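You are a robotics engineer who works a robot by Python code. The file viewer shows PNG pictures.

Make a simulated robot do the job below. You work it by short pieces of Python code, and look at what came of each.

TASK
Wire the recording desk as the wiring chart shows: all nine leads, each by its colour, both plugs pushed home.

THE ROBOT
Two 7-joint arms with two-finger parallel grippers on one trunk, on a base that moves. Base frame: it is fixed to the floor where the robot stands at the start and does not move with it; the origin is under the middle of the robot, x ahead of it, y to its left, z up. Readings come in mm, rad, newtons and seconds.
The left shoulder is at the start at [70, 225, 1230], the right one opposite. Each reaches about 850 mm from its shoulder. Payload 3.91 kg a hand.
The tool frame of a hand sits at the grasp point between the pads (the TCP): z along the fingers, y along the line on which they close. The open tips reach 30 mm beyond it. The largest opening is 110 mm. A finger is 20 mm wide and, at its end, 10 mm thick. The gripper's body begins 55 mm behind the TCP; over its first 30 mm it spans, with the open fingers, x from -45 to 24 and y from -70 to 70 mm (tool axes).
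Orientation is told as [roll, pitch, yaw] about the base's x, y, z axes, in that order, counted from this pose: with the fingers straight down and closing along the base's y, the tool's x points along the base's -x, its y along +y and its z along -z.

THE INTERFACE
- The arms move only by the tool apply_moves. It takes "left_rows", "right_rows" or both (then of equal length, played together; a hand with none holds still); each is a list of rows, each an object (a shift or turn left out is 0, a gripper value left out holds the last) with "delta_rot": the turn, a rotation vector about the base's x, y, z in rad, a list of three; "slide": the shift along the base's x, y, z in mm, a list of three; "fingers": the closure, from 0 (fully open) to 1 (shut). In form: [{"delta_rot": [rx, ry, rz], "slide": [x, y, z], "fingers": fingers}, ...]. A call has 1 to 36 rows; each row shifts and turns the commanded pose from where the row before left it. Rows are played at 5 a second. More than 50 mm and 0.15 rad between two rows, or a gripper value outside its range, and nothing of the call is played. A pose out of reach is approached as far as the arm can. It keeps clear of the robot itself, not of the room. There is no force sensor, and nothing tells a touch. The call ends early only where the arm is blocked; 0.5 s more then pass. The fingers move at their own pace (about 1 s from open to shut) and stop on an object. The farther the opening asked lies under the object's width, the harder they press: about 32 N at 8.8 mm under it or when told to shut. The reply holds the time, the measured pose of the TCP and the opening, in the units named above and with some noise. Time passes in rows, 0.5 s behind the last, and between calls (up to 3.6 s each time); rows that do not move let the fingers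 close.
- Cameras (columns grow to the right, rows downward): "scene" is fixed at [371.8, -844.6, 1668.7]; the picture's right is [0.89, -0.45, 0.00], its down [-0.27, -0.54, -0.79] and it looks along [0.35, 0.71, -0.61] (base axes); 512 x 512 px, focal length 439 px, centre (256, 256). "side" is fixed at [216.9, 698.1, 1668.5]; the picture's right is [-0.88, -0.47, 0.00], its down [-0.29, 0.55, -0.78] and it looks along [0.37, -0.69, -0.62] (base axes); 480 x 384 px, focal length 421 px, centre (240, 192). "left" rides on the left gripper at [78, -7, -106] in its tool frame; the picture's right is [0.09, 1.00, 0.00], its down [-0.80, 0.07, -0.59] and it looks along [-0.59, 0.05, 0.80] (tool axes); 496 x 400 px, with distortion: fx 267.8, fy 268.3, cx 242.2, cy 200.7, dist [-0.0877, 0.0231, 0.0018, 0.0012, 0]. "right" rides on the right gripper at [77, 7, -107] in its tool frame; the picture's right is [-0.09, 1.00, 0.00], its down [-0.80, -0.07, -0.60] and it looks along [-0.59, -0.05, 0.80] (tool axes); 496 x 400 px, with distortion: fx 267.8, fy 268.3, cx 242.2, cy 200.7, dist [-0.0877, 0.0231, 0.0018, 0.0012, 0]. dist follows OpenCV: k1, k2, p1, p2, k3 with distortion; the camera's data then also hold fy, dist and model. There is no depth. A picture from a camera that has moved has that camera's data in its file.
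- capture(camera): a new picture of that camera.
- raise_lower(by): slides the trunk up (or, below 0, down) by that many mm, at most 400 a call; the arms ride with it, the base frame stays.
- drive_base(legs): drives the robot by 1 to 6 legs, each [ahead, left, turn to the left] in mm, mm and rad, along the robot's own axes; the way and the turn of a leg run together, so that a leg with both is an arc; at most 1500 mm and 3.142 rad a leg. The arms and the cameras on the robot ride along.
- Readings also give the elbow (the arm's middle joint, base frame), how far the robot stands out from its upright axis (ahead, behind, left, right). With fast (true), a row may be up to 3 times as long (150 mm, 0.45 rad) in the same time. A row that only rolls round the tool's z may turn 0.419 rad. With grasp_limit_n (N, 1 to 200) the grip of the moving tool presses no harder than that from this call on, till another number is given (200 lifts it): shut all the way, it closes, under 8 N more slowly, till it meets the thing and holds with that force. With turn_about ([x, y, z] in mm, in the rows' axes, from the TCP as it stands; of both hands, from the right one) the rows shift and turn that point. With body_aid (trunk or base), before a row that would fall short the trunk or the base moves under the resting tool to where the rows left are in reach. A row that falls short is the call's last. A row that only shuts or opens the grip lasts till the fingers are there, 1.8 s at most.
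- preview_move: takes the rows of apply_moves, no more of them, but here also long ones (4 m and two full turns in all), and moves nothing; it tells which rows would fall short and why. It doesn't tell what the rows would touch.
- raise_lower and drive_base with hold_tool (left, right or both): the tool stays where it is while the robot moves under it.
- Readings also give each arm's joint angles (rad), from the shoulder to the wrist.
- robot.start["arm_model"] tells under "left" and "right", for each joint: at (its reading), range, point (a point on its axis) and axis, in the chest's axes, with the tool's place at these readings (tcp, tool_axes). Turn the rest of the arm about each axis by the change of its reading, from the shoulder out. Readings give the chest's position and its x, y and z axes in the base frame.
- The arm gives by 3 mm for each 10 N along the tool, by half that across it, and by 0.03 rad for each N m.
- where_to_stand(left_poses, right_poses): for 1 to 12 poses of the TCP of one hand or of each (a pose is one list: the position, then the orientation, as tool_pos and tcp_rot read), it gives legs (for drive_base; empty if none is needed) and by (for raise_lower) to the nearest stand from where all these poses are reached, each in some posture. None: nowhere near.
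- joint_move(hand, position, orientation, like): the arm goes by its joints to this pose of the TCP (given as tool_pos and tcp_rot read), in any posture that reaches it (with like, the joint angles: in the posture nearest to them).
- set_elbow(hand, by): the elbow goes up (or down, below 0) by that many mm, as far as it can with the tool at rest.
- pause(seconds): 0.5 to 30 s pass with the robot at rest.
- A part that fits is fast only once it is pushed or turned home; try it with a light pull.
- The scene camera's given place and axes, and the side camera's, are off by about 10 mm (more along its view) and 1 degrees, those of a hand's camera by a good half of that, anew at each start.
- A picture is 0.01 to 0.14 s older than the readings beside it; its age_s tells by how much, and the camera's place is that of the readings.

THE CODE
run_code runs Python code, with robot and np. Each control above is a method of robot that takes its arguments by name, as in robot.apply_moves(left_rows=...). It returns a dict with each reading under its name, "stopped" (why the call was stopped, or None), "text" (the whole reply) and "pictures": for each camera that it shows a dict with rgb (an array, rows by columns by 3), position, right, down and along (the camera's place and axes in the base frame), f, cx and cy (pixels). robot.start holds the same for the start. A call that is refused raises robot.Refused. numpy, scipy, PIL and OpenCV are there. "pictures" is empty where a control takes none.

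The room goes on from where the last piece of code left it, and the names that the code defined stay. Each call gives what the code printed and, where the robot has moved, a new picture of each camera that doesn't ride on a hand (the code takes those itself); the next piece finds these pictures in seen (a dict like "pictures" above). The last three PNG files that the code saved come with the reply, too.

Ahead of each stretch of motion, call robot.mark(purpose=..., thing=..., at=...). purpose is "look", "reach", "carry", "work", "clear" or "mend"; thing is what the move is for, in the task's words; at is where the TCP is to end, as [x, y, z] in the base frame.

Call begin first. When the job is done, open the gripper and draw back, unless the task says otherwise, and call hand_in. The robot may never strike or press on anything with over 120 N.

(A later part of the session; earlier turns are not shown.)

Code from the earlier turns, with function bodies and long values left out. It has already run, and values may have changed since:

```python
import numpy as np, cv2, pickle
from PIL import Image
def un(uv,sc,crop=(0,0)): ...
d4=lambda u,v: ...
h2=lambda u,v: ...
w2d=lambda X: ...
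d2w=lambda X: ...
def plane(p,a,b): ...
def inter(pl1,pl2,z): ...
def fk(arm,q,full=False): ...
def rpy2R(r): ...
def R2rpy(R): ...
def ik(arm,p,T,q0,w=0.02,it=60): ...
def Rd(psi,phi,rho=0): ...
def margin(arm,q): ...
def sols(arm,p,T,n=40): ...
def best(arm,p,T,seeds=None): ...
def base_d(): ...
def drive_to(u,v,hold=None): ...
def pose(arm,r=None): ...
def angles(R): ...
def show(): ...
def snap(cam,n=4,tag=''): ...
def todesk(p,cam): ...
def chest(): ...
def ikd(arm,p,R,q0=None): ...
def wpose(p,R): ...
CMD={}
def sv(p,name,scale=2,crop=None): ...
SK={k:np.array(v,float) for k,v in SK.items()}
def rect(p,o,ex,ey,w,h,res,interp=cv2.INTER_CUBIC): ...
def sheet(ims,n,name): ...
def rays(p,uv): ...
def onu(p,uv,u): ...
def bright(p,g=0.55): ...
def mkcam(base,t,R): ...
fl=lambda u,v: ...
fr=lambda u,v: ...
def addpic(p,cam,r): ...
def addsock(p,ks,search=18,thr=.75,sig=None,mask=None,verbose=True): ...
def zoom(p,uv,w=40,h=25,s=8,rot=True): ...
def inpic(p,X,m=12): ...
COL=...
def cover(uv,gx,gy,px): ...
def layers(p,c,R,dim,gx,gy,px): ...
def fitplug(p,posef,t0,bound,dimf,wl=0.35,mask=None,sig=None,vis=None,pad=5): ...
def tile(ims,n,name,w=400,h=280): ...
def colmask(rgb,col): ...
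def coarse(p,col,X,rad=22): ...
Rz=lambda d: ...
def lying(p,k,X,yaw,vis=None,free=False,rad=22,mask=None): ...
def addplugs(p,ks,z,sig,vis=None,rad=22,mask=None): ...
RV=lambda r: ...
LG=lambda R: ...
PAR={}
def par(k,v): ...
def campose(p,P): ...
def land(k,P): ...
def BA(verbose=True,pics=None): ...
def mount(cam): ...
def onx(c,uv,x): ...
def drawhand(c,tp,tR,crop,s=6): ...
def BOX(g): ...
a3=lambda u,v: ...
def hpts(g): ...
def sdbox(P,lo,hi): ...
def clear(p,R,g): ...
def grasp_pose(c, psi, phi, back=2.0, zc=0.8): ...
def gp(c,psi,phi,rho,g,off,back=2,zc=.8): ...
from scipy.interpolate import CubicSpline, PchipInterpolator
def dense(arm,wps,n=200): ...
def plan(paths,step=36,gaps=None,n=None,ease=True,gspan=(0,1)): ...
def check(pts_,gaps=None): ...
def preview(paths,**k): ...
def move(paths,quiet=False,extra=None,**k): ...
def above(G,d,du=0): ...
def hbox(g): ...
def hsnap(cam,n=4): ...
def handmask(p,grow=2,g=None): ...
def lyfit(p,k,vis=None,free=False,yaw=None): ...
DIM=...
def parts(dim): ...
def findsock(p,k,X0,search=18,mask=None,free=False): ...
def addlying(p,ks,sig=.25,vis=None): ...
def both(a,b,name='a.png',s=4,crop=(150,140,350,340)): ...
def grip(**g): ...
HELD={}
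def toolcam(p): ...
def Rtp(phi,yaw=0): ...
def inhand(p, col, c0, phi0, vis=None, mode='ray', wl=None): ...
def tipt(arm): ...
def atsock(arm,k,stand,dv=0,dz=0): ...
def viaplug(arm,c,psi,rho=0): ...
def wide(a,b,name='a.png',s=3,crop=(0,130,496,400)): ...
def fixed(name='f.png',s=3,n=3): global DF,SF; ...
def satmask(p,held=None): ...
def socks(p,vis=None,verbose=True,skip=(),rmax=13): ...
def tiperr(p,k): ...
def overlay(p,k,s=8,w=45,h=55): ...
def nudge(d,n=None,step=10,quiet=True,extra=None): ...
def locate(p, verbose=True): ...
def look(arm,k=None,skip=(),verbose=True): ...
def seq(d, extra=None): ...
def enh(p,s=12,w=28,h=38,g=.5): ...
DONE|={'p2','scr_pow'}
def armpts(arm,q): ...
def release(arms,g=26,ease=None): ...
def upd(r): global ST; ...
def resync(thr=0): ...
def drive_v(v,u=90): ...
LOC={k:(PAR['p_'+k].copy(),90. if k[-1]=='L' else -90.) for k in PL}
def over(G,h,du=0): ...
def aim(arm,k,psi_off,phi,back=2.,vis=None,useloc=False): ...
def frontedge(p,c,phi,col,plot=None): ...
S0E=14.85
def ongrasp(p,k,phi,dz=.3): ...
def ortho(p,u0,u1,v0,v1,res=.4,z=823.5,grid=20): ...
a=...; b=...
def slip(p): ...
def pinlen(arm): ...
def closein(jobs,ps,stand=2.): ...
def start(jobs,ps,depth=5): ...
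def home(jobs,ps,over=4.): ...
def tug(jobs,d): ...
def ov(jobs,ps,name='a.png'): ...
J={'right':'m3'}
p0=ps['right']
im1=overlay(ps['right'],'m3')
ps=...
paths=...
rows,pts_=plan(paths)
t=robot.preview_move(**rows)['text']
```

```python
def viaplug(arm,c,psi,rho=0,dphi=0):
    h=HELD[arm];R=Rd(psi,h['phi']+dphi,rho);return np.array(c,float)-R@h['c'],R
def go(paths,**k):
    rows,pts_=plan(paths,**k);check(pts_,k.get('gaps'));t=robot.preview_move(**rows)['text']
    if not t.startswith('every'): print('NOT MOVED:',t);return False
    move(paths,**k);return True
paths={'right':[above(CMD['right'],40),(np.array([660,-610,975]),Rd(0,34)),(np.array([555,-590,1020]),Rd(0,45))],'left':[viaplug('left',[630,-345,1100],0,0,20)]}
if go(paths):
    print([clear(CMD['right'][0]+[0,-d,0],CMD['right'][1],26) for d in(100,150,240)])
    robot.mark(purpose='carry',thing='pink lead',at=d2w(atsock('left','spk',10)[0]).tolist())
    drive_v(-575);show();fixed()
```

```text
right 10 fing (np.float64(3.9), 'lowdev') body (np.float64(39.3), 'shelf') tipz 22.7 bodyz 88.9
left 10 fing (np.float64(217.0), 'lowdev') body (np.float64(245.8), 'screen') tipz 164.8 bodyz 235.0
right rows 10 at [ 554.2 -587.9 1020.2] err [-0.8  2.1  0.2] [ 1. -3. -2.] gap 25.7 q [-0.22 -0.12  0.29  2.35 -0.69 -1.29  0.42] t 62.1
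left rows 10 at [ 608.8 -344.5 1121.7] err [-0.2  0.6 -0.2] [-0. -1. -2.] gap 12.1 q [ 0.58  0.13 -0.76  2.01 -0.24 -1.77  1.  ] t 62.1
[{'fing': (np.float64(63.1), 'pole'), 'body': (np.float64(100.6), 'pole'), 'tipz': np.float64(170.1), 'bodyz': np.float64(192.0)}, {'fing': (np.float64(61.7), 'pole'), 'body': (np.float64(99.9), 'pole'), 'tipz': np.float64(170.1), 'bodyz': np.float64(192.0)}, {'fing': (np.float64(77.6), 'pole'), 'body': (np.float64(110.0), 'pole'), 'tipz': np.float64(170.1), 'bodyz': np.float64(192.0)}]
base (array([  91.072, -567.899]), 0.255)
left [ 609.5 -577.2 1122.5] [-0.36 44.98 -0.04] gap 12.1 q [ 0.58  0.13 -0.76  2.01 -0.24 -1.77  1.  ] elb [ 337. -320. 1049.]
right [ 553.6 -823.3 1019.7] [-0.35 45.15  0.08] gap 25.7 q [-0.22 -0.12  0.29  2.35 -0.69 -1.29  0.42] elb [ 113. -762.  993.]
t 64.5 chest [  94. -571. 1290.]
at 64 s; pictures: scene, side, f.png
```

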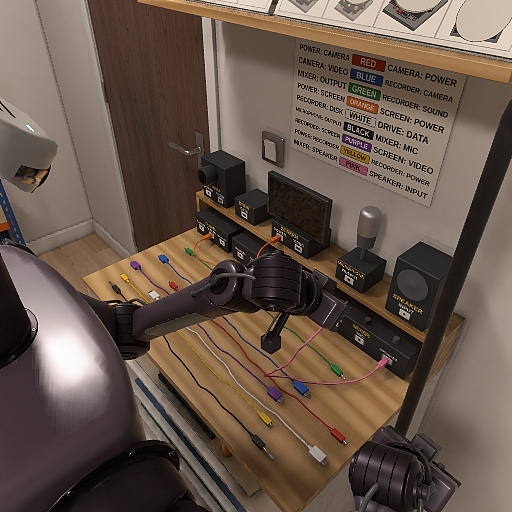

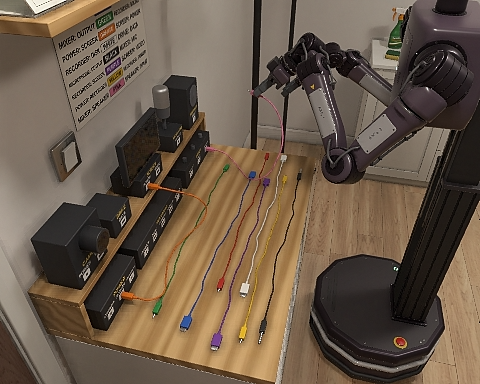

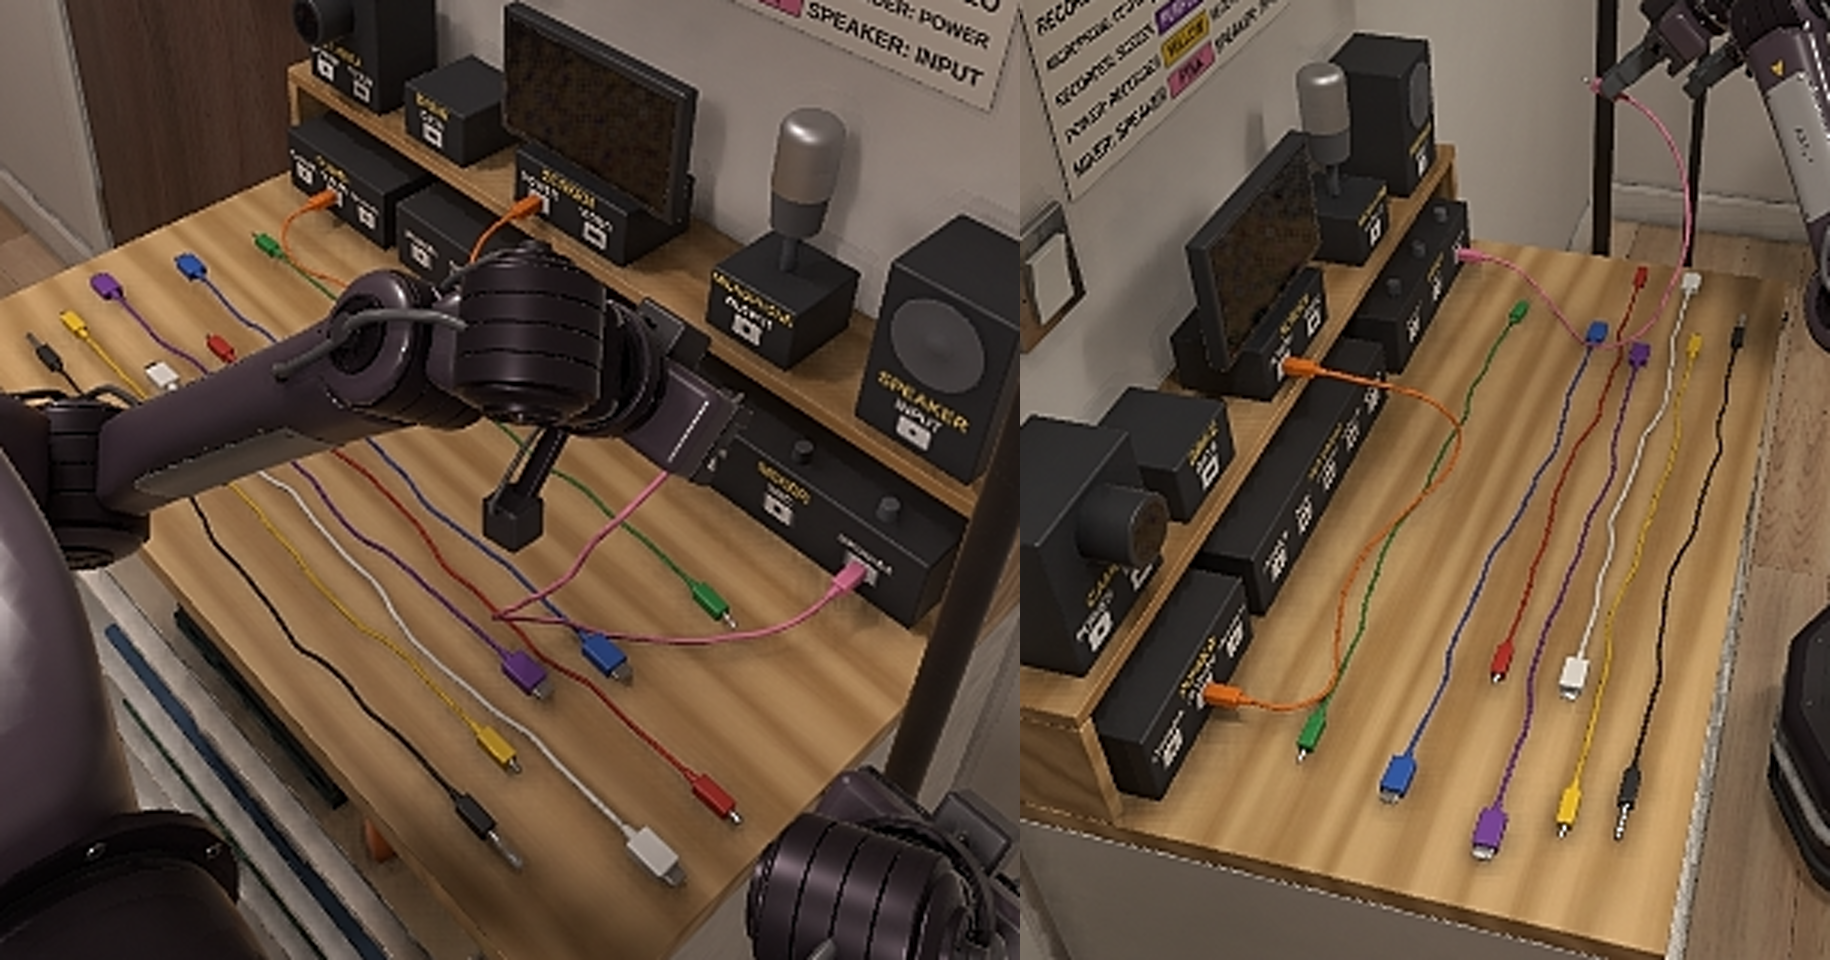

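```python
paths={'left':[viaplug('left',[665,-622,1150],6,0,20),viaplug('left',[740,-630,1095],6,0,12),viaplug('left',[790,-612,1000],2,0,3),atsock('left','spk',10)]}
rows2,_=plan({'left':paths['left']+[atsock('left','spk',-25)]});print(robot.preview_move(**rows2)['text'])
if go(paths,step=30):
    a=look('left','spk');print(slip(a));sv(a,'l.png',3,(0,130,496,400));fixed()
```

```text
every row is in reach
left 14 fing (np.float64(28.1), 'spk') body (np.float64(29.3), 'pole') tipz 145.1 bodyz 215.4
left rows 14 at [ 799.1 -605.1  997.2] err [ 0.9 -0.2 -0.9] [-0. -5. -2.] gap 12.0 q [ 0.96 -0.22 -0.48  0.79 -0.25 -1.34  0.76] t 67.7
left mic(-0.6,-0.4 r8 v1.0) spk(0.1,-0.5 r5 v0.3) m1(-1.0,0.4 r7 v1.0) m2(-0.5,0.5 r8 v1.0)
left vis-cmd [ 0.4 -0.3  0.4] [ 0. -5. -2.] read-cmd [ 1.  -0.2 -0.3] sd [0.25 0.18 0.21] cost 2.5 n 4
left spk tip [-9.43 -0.38  0.58] axis [-0.1  0.3]
2.53
at 68 s; pictures: scene, side, l.png, f.png
```

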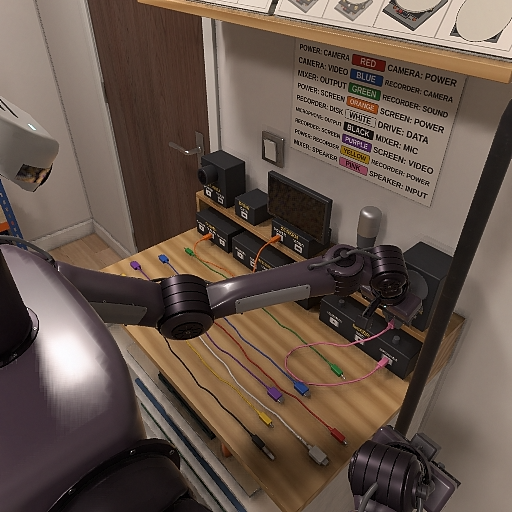

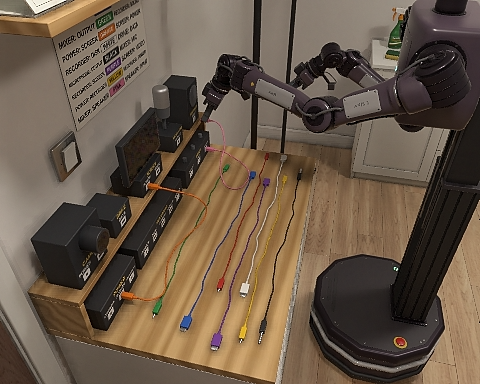

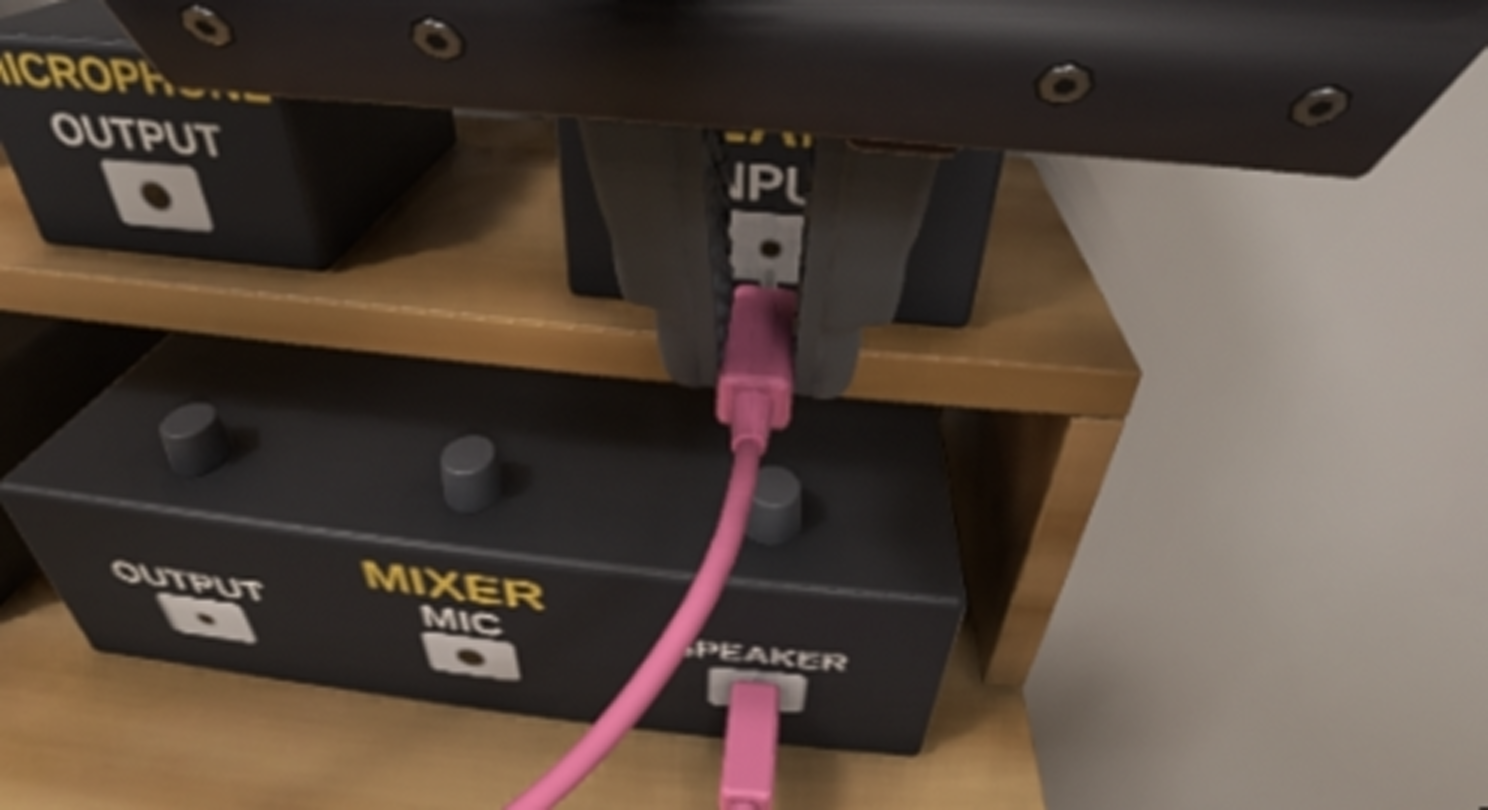

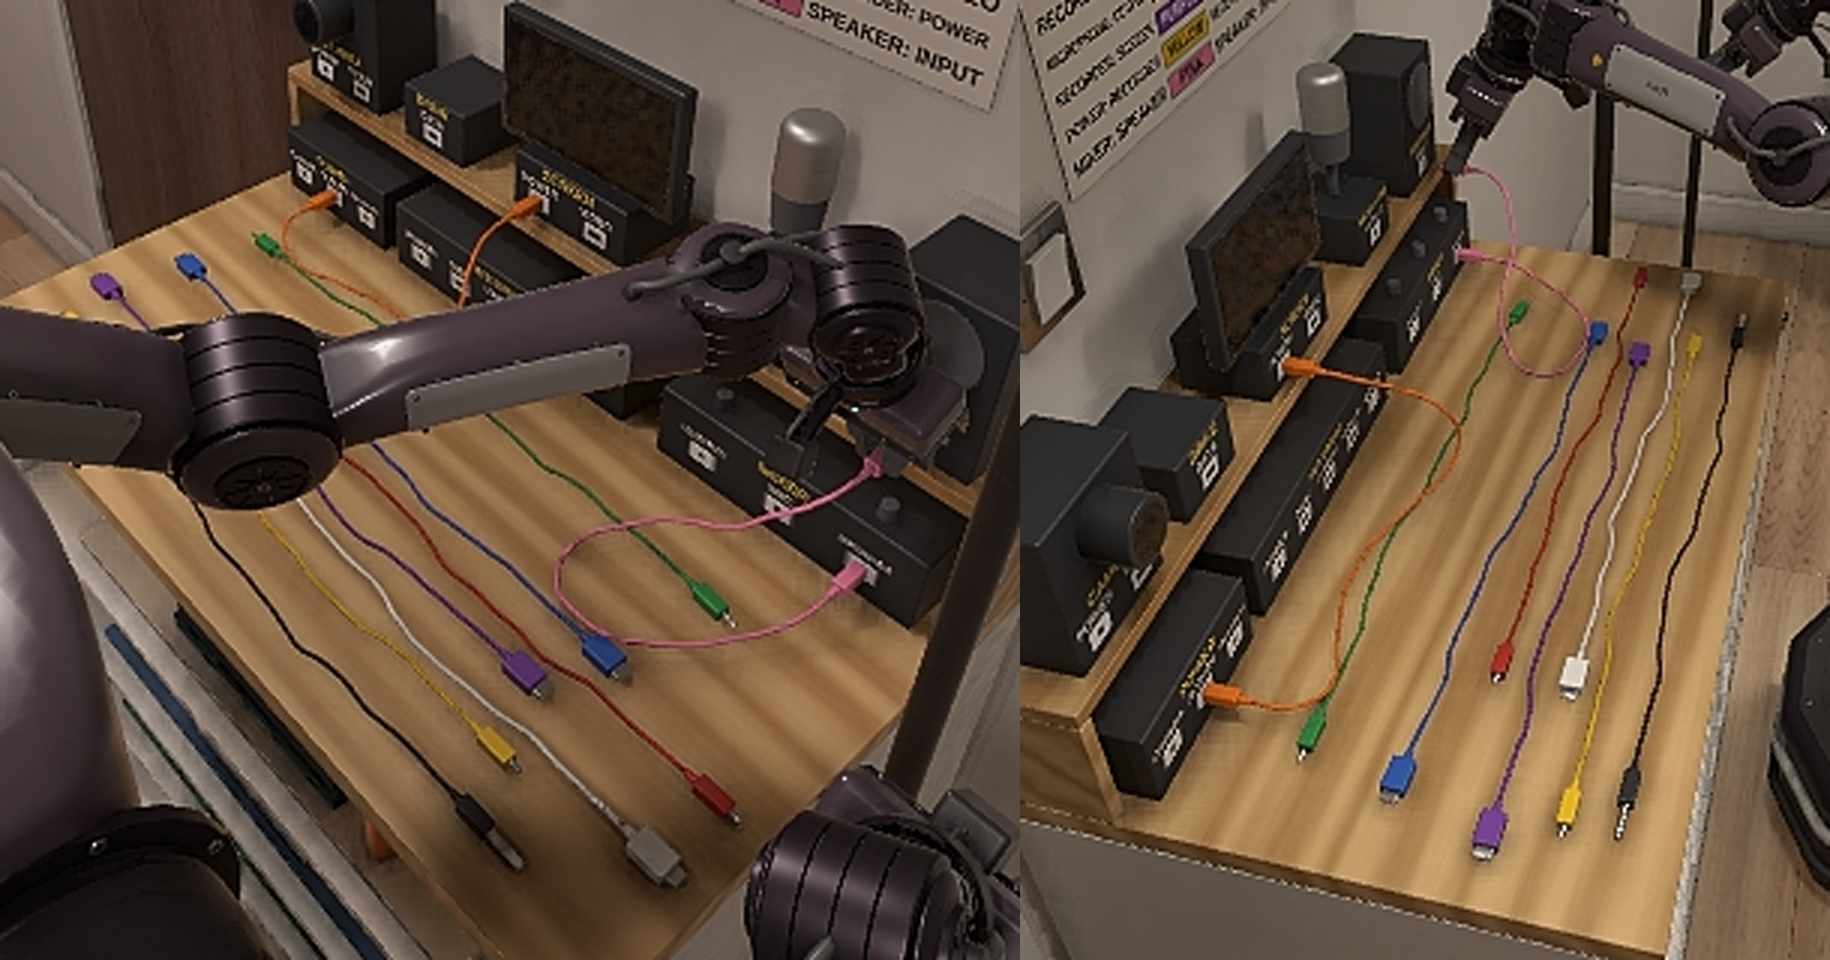

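```python
J={'left':'spk'};robot.mark(purpose='work',thing='pink lead',at=d2w(atsock('left','spk',-14)[0]).tolist())
ps=closein(J,{'left':a});p0=ps['left'];im1=overlay(p0,'spk');print((p0['vp']-p0['cmd'][0]).round(1),slip(p0))
ps=start(J,ps);Image.fromarray(np.hstack([im1,overlay(ps['left'],'spk')])).save('a.png')
```

```text
left spk tip [-1.77  0.38 -1.2 ] axis [0.  0.2]
[ 0.7  0.  -0.8] -0.64
left spk tip [3.37 0.14 0.94] axis [0.1 0.3]
left slip -0.04 lag [-1.  -0.   0.1] [ 3. -5.  2.]
at 70 s; pictures: scene, side, a.png
```

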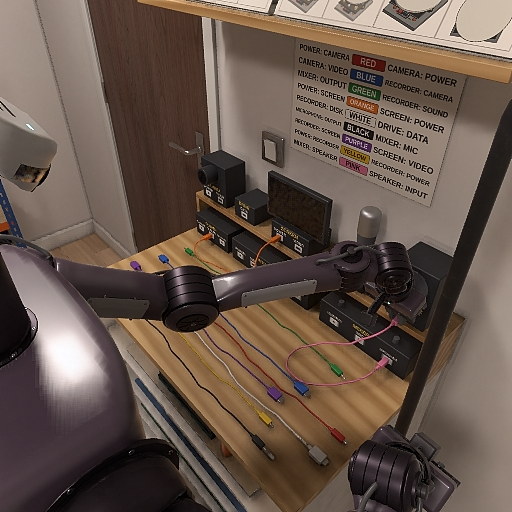

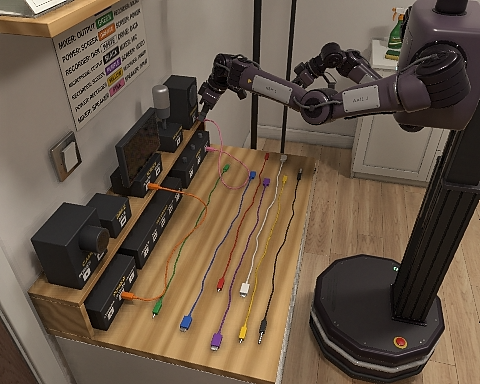

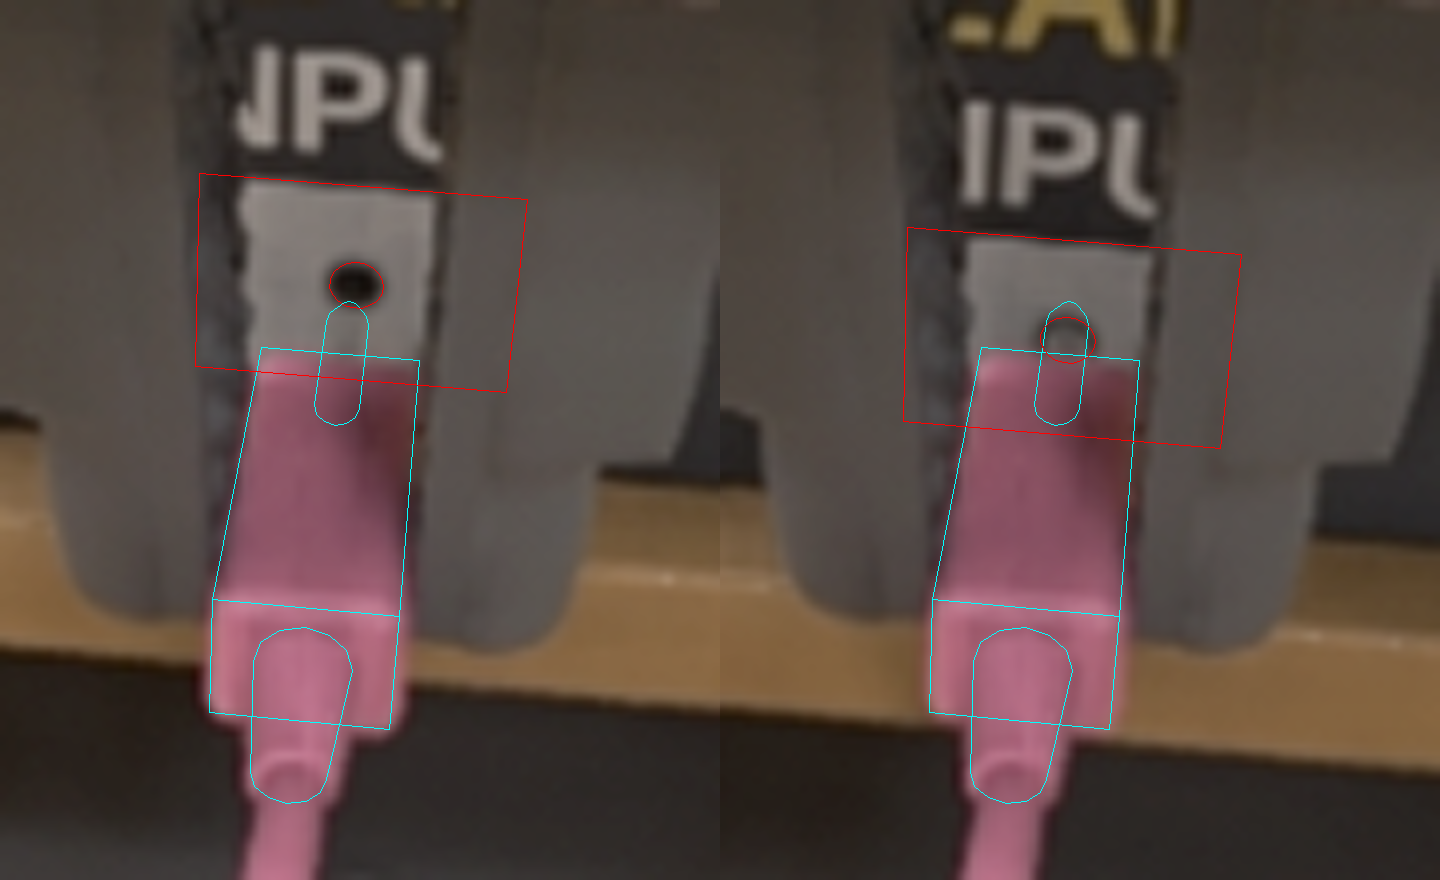

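```python
def finish(J,ps,over=4.5,pull=6.):
    ps=home(J,ps,over);ims=[overlay(ps[a_],k) for a_,k in J.items()]
    ok=all(ps[a_]['err'][0]>pinlen(a_)-1.3 for a_ in J)
    if ok:
        d0={a_:ps[a_]['err'][0] for a_ in J}
        ps=tug(J,{a_:pull for a_ in J})
        for a_ in J: print(a_,'depth change under pull',round(ps[a_]['err'][0]-d0[a_],2))
        if len(J)==1: ims+=[overlay(ps[a_],k) for a_,k in J.items()]
        else: ims=[overlay(ps[a_],k) for a_,k in J.items()]
    else: print('NOT HOME')
    Image.fromarray(np.hstack(ims)).save('a.png');return ps
ps=finish(J,ps)
```

```text
left spk tip [13.98  0.23  0.79] axis [ 0.3 -0.5]
left HOME slip 5.6 lag [-4.9 -0.1  0.5] [7. 8. 4.]
left spk tip [13.81  0.25  0.99] axis [0.3 0. ]
left TUG slip 5.95 lag [ 0.7 -0.   0.4] [ 4. -1.  4.]
left depth change under pull -0.17
at 72 s; pictures: scene, side, a.png
```

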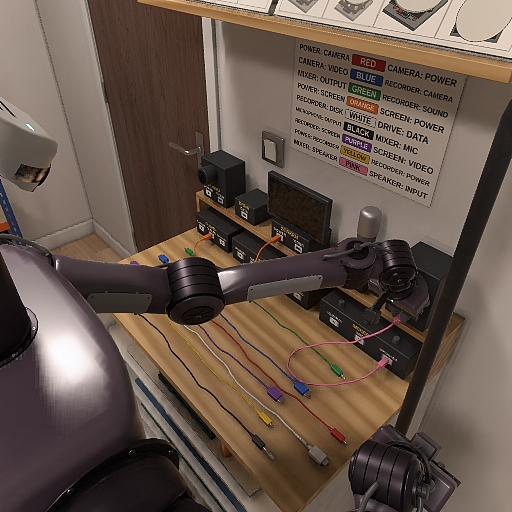

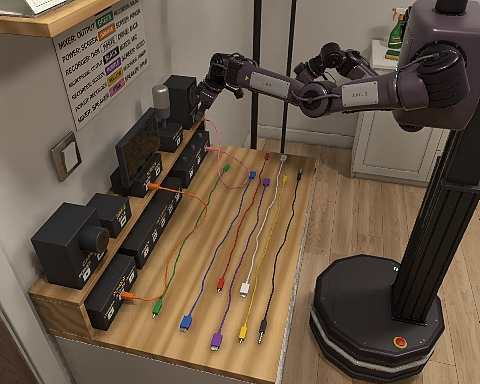

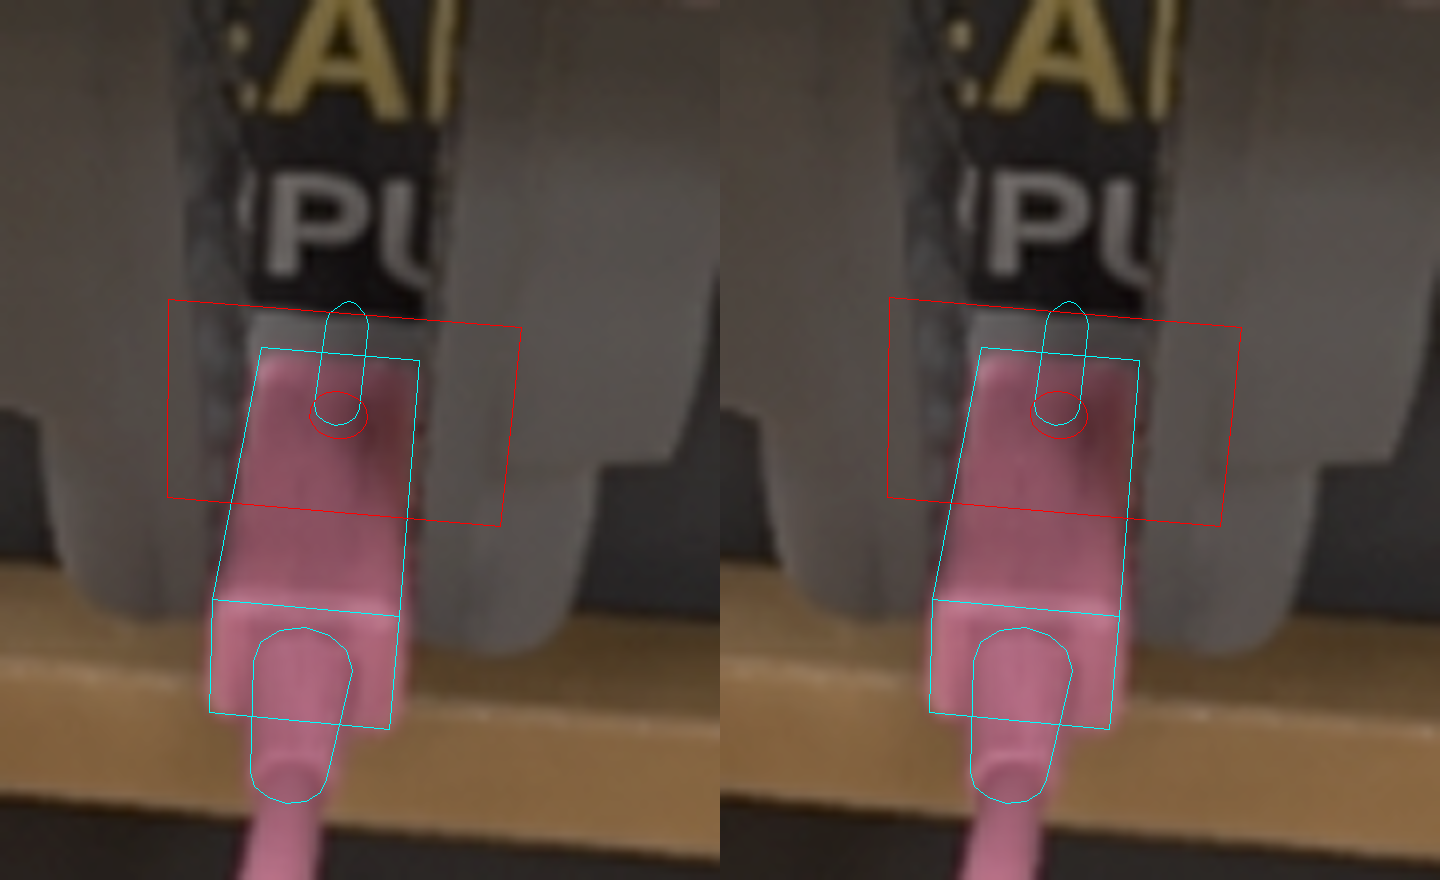

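```python
ps=tug(J,{'left':2.})
if ps['left']['err'][0]>13.2:
    DONE.add('spk');robot.mark(purpose='clear',thing='pink lead',at=d2w([690,-430,1010]).tolist())
    release(['left'],26,{'left':[2,0,-.3]})
    a=look('left');sv(a,'l.png',3,(0,130,496,400));fixed()
```

```text
left spk tip [13.85  0.33  1.02] axis [0.4 0.4]
left TUG slip 6.06 lag [2.5 0.  0.2] [ 2. -6.  6.]
left gap 25.6
left mic(-0.2,0.3 r8 v1.0) m1(-0.4,1.2 r6 v1.0) m2(0.1,1.0 r8 v1.0)
left vis-cmd [-0.5 -0.6 -0.7] [-3.  1. -2.] read-cmd [-0.  -0.2 -0.8] sd [0.24 0.21 0.21] cost 1.7 n 3
at 74 s; pictures: scene, side, l.png, f.png
```

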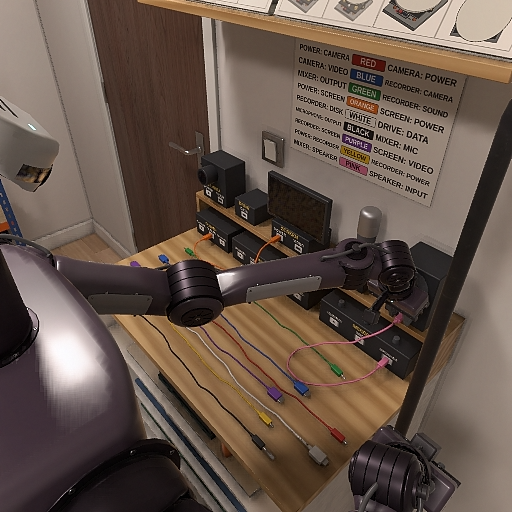

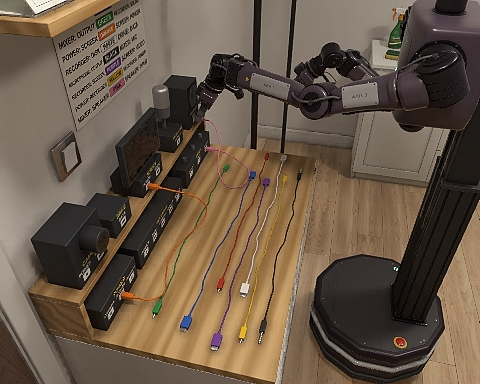

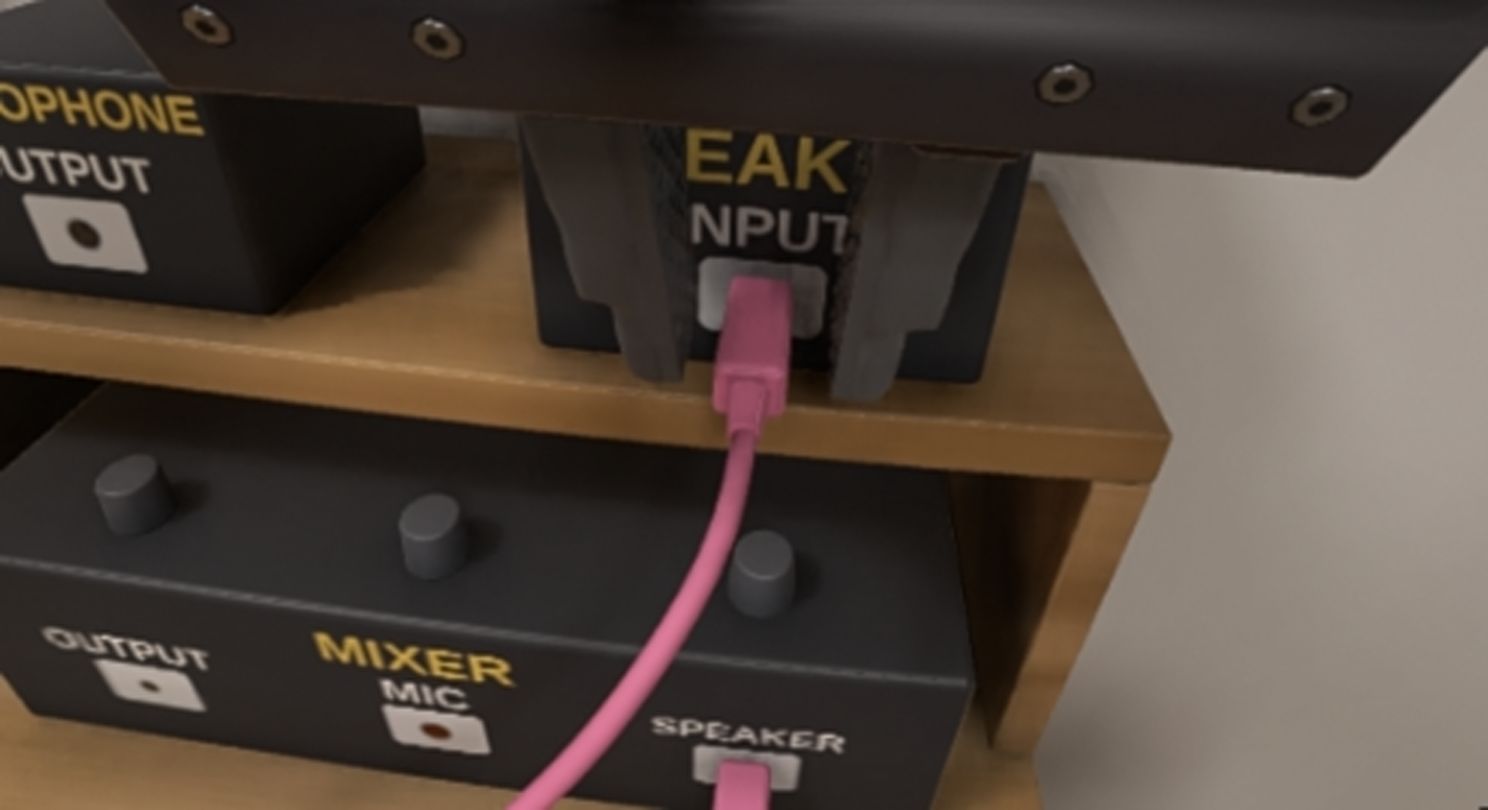

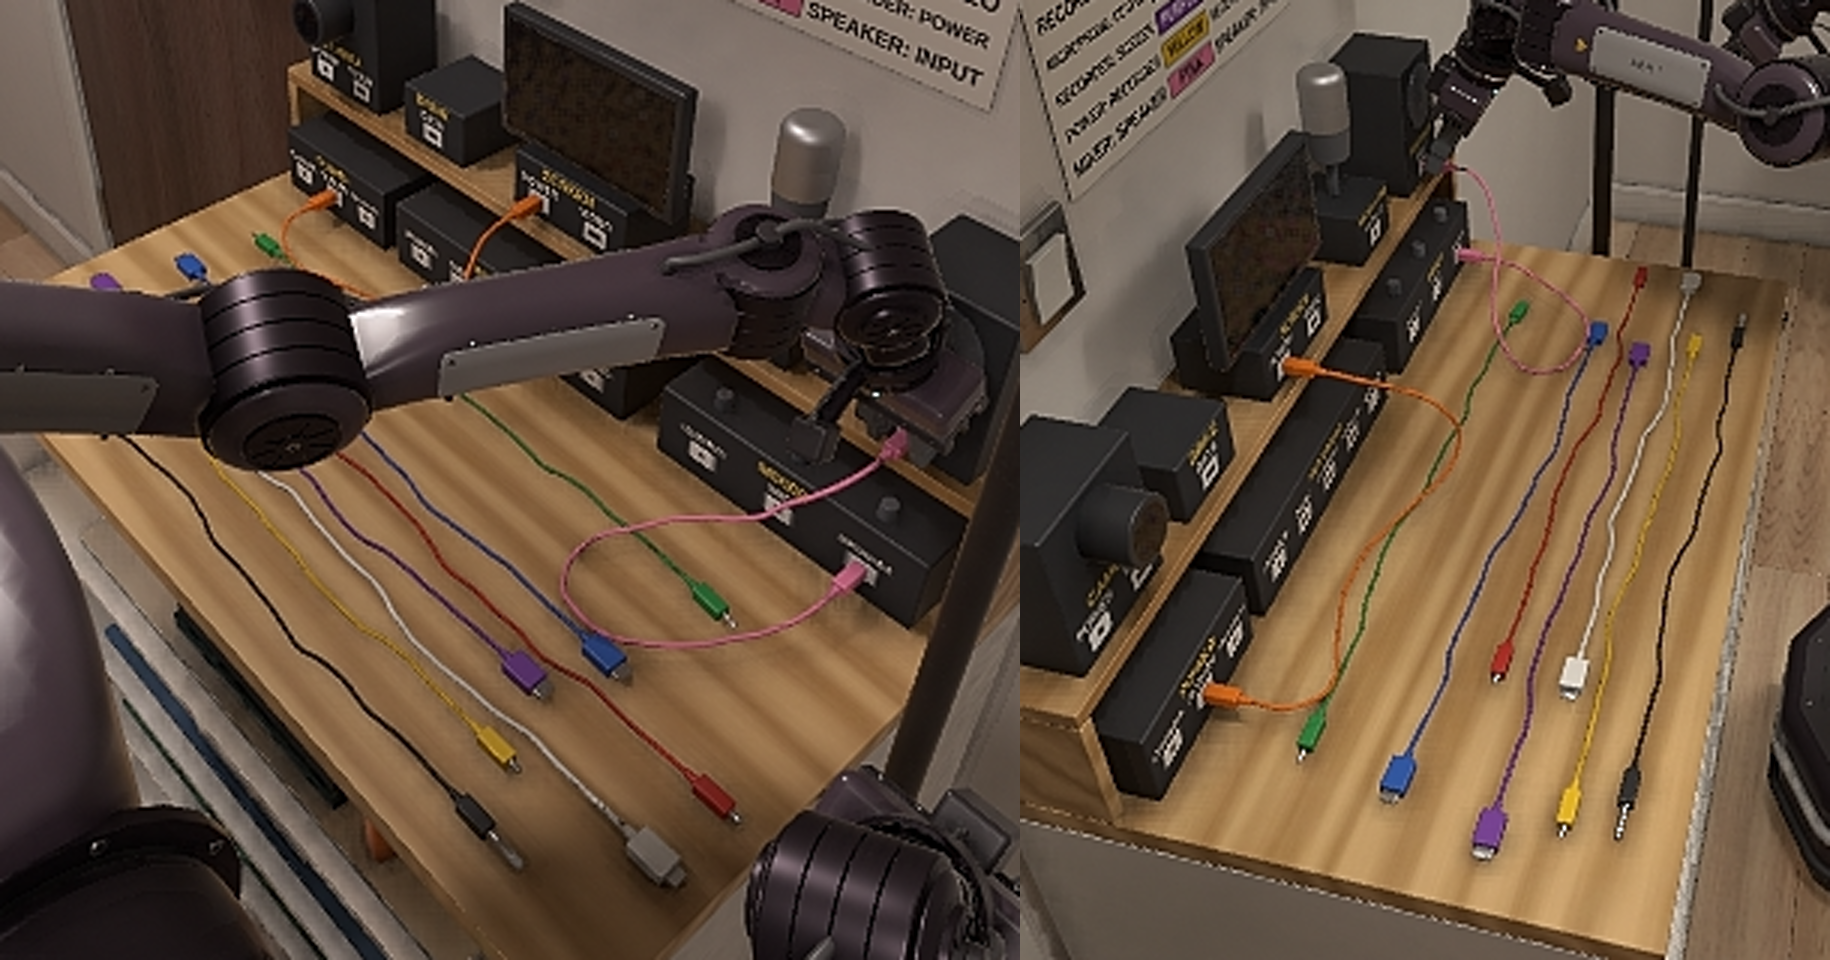

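```python
fs=lambda u,v:un((u,v),3,(100,170));fd=lambda u,v:un((u-1020,v),3,(60,64))
def resamp(P,n):
    P=np.array(P,float);s=np.r_[0,np.cumsum(np.linalg.norm(np.diff(P,axis=0),axis=1))];return CubicSpline(s,P)(np.linspace(0,s[-1],n))
def curve3(c1,P1,c2,P2,n=120):
    A=rays(c1,resamp(P1,n));B=rays(c2,resamp(P2,n));A/=np.linalg.norm(A,axis=1)[:,None];B/=np.linalg.norm(B,axis=1)[:,None]
    o=c2['position']-c1['position'];N=np.cross(A[:,None],B[None]);D=abs(N@o)/np.linalg.norm(N,axis=2)
    C=np.full((n,n),1e9);C[0,0]=0;bp={}
    for i in range(n):
        for j in range(n):
            if i==j==0: continue
            c,k=min((C[i-a_,j-b_]+(0 if a_==b_ else 1.),(a_,b_)) for a_,b_ in((1,1),(1,0),(0,1)) if i>=a_ and j>=b_);C[i,j]=c+D[i,j]**2*.3;bp[i,j]=k
    i=j=n-1;out=[]
    while True:
        t=np.linalg.lstsq(np.c_[A[i],-B[j]],o,rcond=None)[0];out.append((c1['position']+A[i]*t[0]+c2['position']+B[j]*t[1])/2)
        if i==j==0:break
        k=bp[i,j];i-=k[0];j-=k[1]
    return np.array(out[::-1])
pk=curve3(SF,[fs(*x) for x in[(885,452),(830,485),(770,512),(700,518),(640,525),(595,540),(568,570),(567,600),(590,630),(630,644),(700,643),(780,630),(835,590)]],DF,[fd(*x) for x in[(1455,169),(1480,180),(1492,205),(1497,250),(1493,300),(1498,340),(1515,365),(1540,373),(1570,365),(1590,345),(1585,325),(1560,305),(1520,270),(1482,256)]])
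print(pk[::8].round(0))
for k in('greenR','blueR','redR','purpleR','greenL'):
    o=lying(SF if k!='greenL' else DF,k,[*LOC[k][0],PAR['zp'][0]],LOC[k][1]);print(k,LOC[k],o)
```

```text
[[ 812. -604.  971.]
 [ 781. -596.  966.]
 [ 761. -581.  944.]
 [ 748. -558.  919.]
 [ 743. -532.  896.]
 [ 739. -504.  874.]
 [ 729. -475.  852.]
 [ 711. -450.  834.]
 [ 679. -440.  822.]
 [ 650. -455.  819.]
 [ 629. -486.  825.]
 [ 630. -516.  832.]
 [ 650. -542.  832.]
 [ 678. -563.  831.]
 [ 704. -585.  834.]
 [ 732. -603.  842.]
 [ 764. -611.  851.]]
greenR (array([ 739.843, -543.125]), -90.0) (array([ 719.316, -542.715,  826.594]), array([-96.184]), np.float64(6.514253065452636))
blueR (array([ 622.036, -522.441]), -90.0) (array([ 622.074, -522.159,  826.594]), array([-92.535]), np.float64(7.221074863184773))
redR (array([ 595.865, -650.29 ]), -90.0) (array([ 595.896, -650.667,  826.594]), array([-89.544]), np.float64(5.570059171604325))
purpleR (array([ 567.357, -494.644]), -90.0) (array([ 567.133, -494.38 ,  826.594]), array([-89.008]), np.float64(7.209707894731091))
greenL (array([724.865,  66.278]), 90.0) (array([724.902,  66.652, 826.594]), array([90.714]), np.float64(9.231037854484947))
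at 74 s; pictures: none, as the robot has not moved
```

```python
LOC['greenR']=(np.array([719.3,-542.7]),-96.)
def marg(arm,p,R,bv,bz=1290,bu=92):
    m,q=best(arm,np.array(p)-[bu,bv,bz],R);return round(float(m),2) if m>-1 else None
def sockpose(k,phi,pin=14,over=12):
    R=Rd(0,phi);return SK[k]+[over-15,0,0]-R@np.array([-1,0,30.]),R
for bz in(1290,1250):
  for bv in(-250,-280,-300,-320):
    print(bz,bv,marg('left',*grasp_pose([725,66],80,26),bv,bz),marg('left',[610,180,920],Rd(90,26),bv,bz),marg('right',*grasp_pose([698,-410],-78,26),bv,bz),marg('left',*sockpose('r5',26),bv,bz),marg('right',*sockpose('m1',26),bv,bz))
```

```text
1290 -250 0.5 0.23 0.37 None 0.63
1290 -280 0.52 0.27 0.37 0.05 0.6
1290 -300 0.54 0.3 0.35 0.17 0.57
1290 -320 0.56 0.32 0.3 0.25 0.55
1250 -250 0.39 0.14 0.27 0.01 0.61
1250 -280 0.42 0.18 0.26 0.17 0.58
1250 -300 0.43 0.2 0.27 0.24 0.57
1250 -320 0.46 0.23 0.28 0.3 0.55
at 74 s; pictures: none, as the robot has not moved
```

```python
if go({'left':[above(CMD['left'],40),(np.array([735,-540,1050]),Rd(10,30)),(np.array([680,-380,1050]),Rd(35,32))]}):
    GLg=grasp_pose(LOC['greenL'][0],80,26,back=1,zc=0)
    robot.mark(purpose='reach',thing='green lead',at=d2w(GLg[0]).tolist())
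    drive_v(-322);show()
    if go({'left':[(np.array([680,-20,1000]),Rd(62,28)),over(GLg,60,-18),over(GLg,15,-2)]},gaps={'left':21}):
        vis=[];a,GL=aim('left','greenL',None,26,1,vis);print(GL[0]-CMD['left'][0]);sv(a,'l.png',3,(0,130,496,400));fixed()
```

```text
left 11 fing (np.float64(4.9), 'spk') body (np.float64(10.3), 'spk') tipz 145.5 bodyz 215.7
left rows 11 at [ 679.3 -378.7 1048.7] err [-0.7  1.3 -1.3] [ 3. -2.  3.] gap 25.6 q [ 0.51  0.25 -0.4   1.77 -0.18 -1.83  1.1 ] t 77.1
base (array([  88.873, -320.131]), 0.261)
left [ 676.8 -124.3 1047.8] [35.43 32.09  0.  ] gap 25.6 q [ 0.51  0.25 -0.4   1.77 -0.18 -1.83  1.1 ] elb [ 317.  -27. 1044.]
right [ 553.9 -565.4 1020.8] [ 0.   45.09 -0.08] gap 25.7 q [-0.22 -0.12  0.29  2.35 -0.69 -1.29  0.42] elb [ 112. -514.  996.]
t 79.5 chest [  91. -318. 1291.]
left 11 fing (np.float64(66.8), 'lowdev') body (np.float64(45.7), 'lowdev') tipz 15.0 bodyz 84.4
left rows 11 at [720.1  54.8 870.7] err [-0.7  0.1  2.8] [ 1. -3.  1.] gap 20.7 q [ 0.65  0.3  -0.35  0.96  0.1  -1.5   1.42] t 82.2
left p1(-0.2,0.9 r7 v0.8) p3(0.3,0.7 r10 v1.0)
left vis-cmd [-0.2 -0.1  2.3] [ 1. -2.  2.] read-cmd [0.1 0.4 2.8] sd [0.24 0.15 0.23] cost 1.6 n 2
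greenL moved [0.2 0.4 0. ] yaw [90.4] rms 5.6
[  2.47    0.5   -17.329]
at 82 s; pictures: scene, side, l.png, f.png
```

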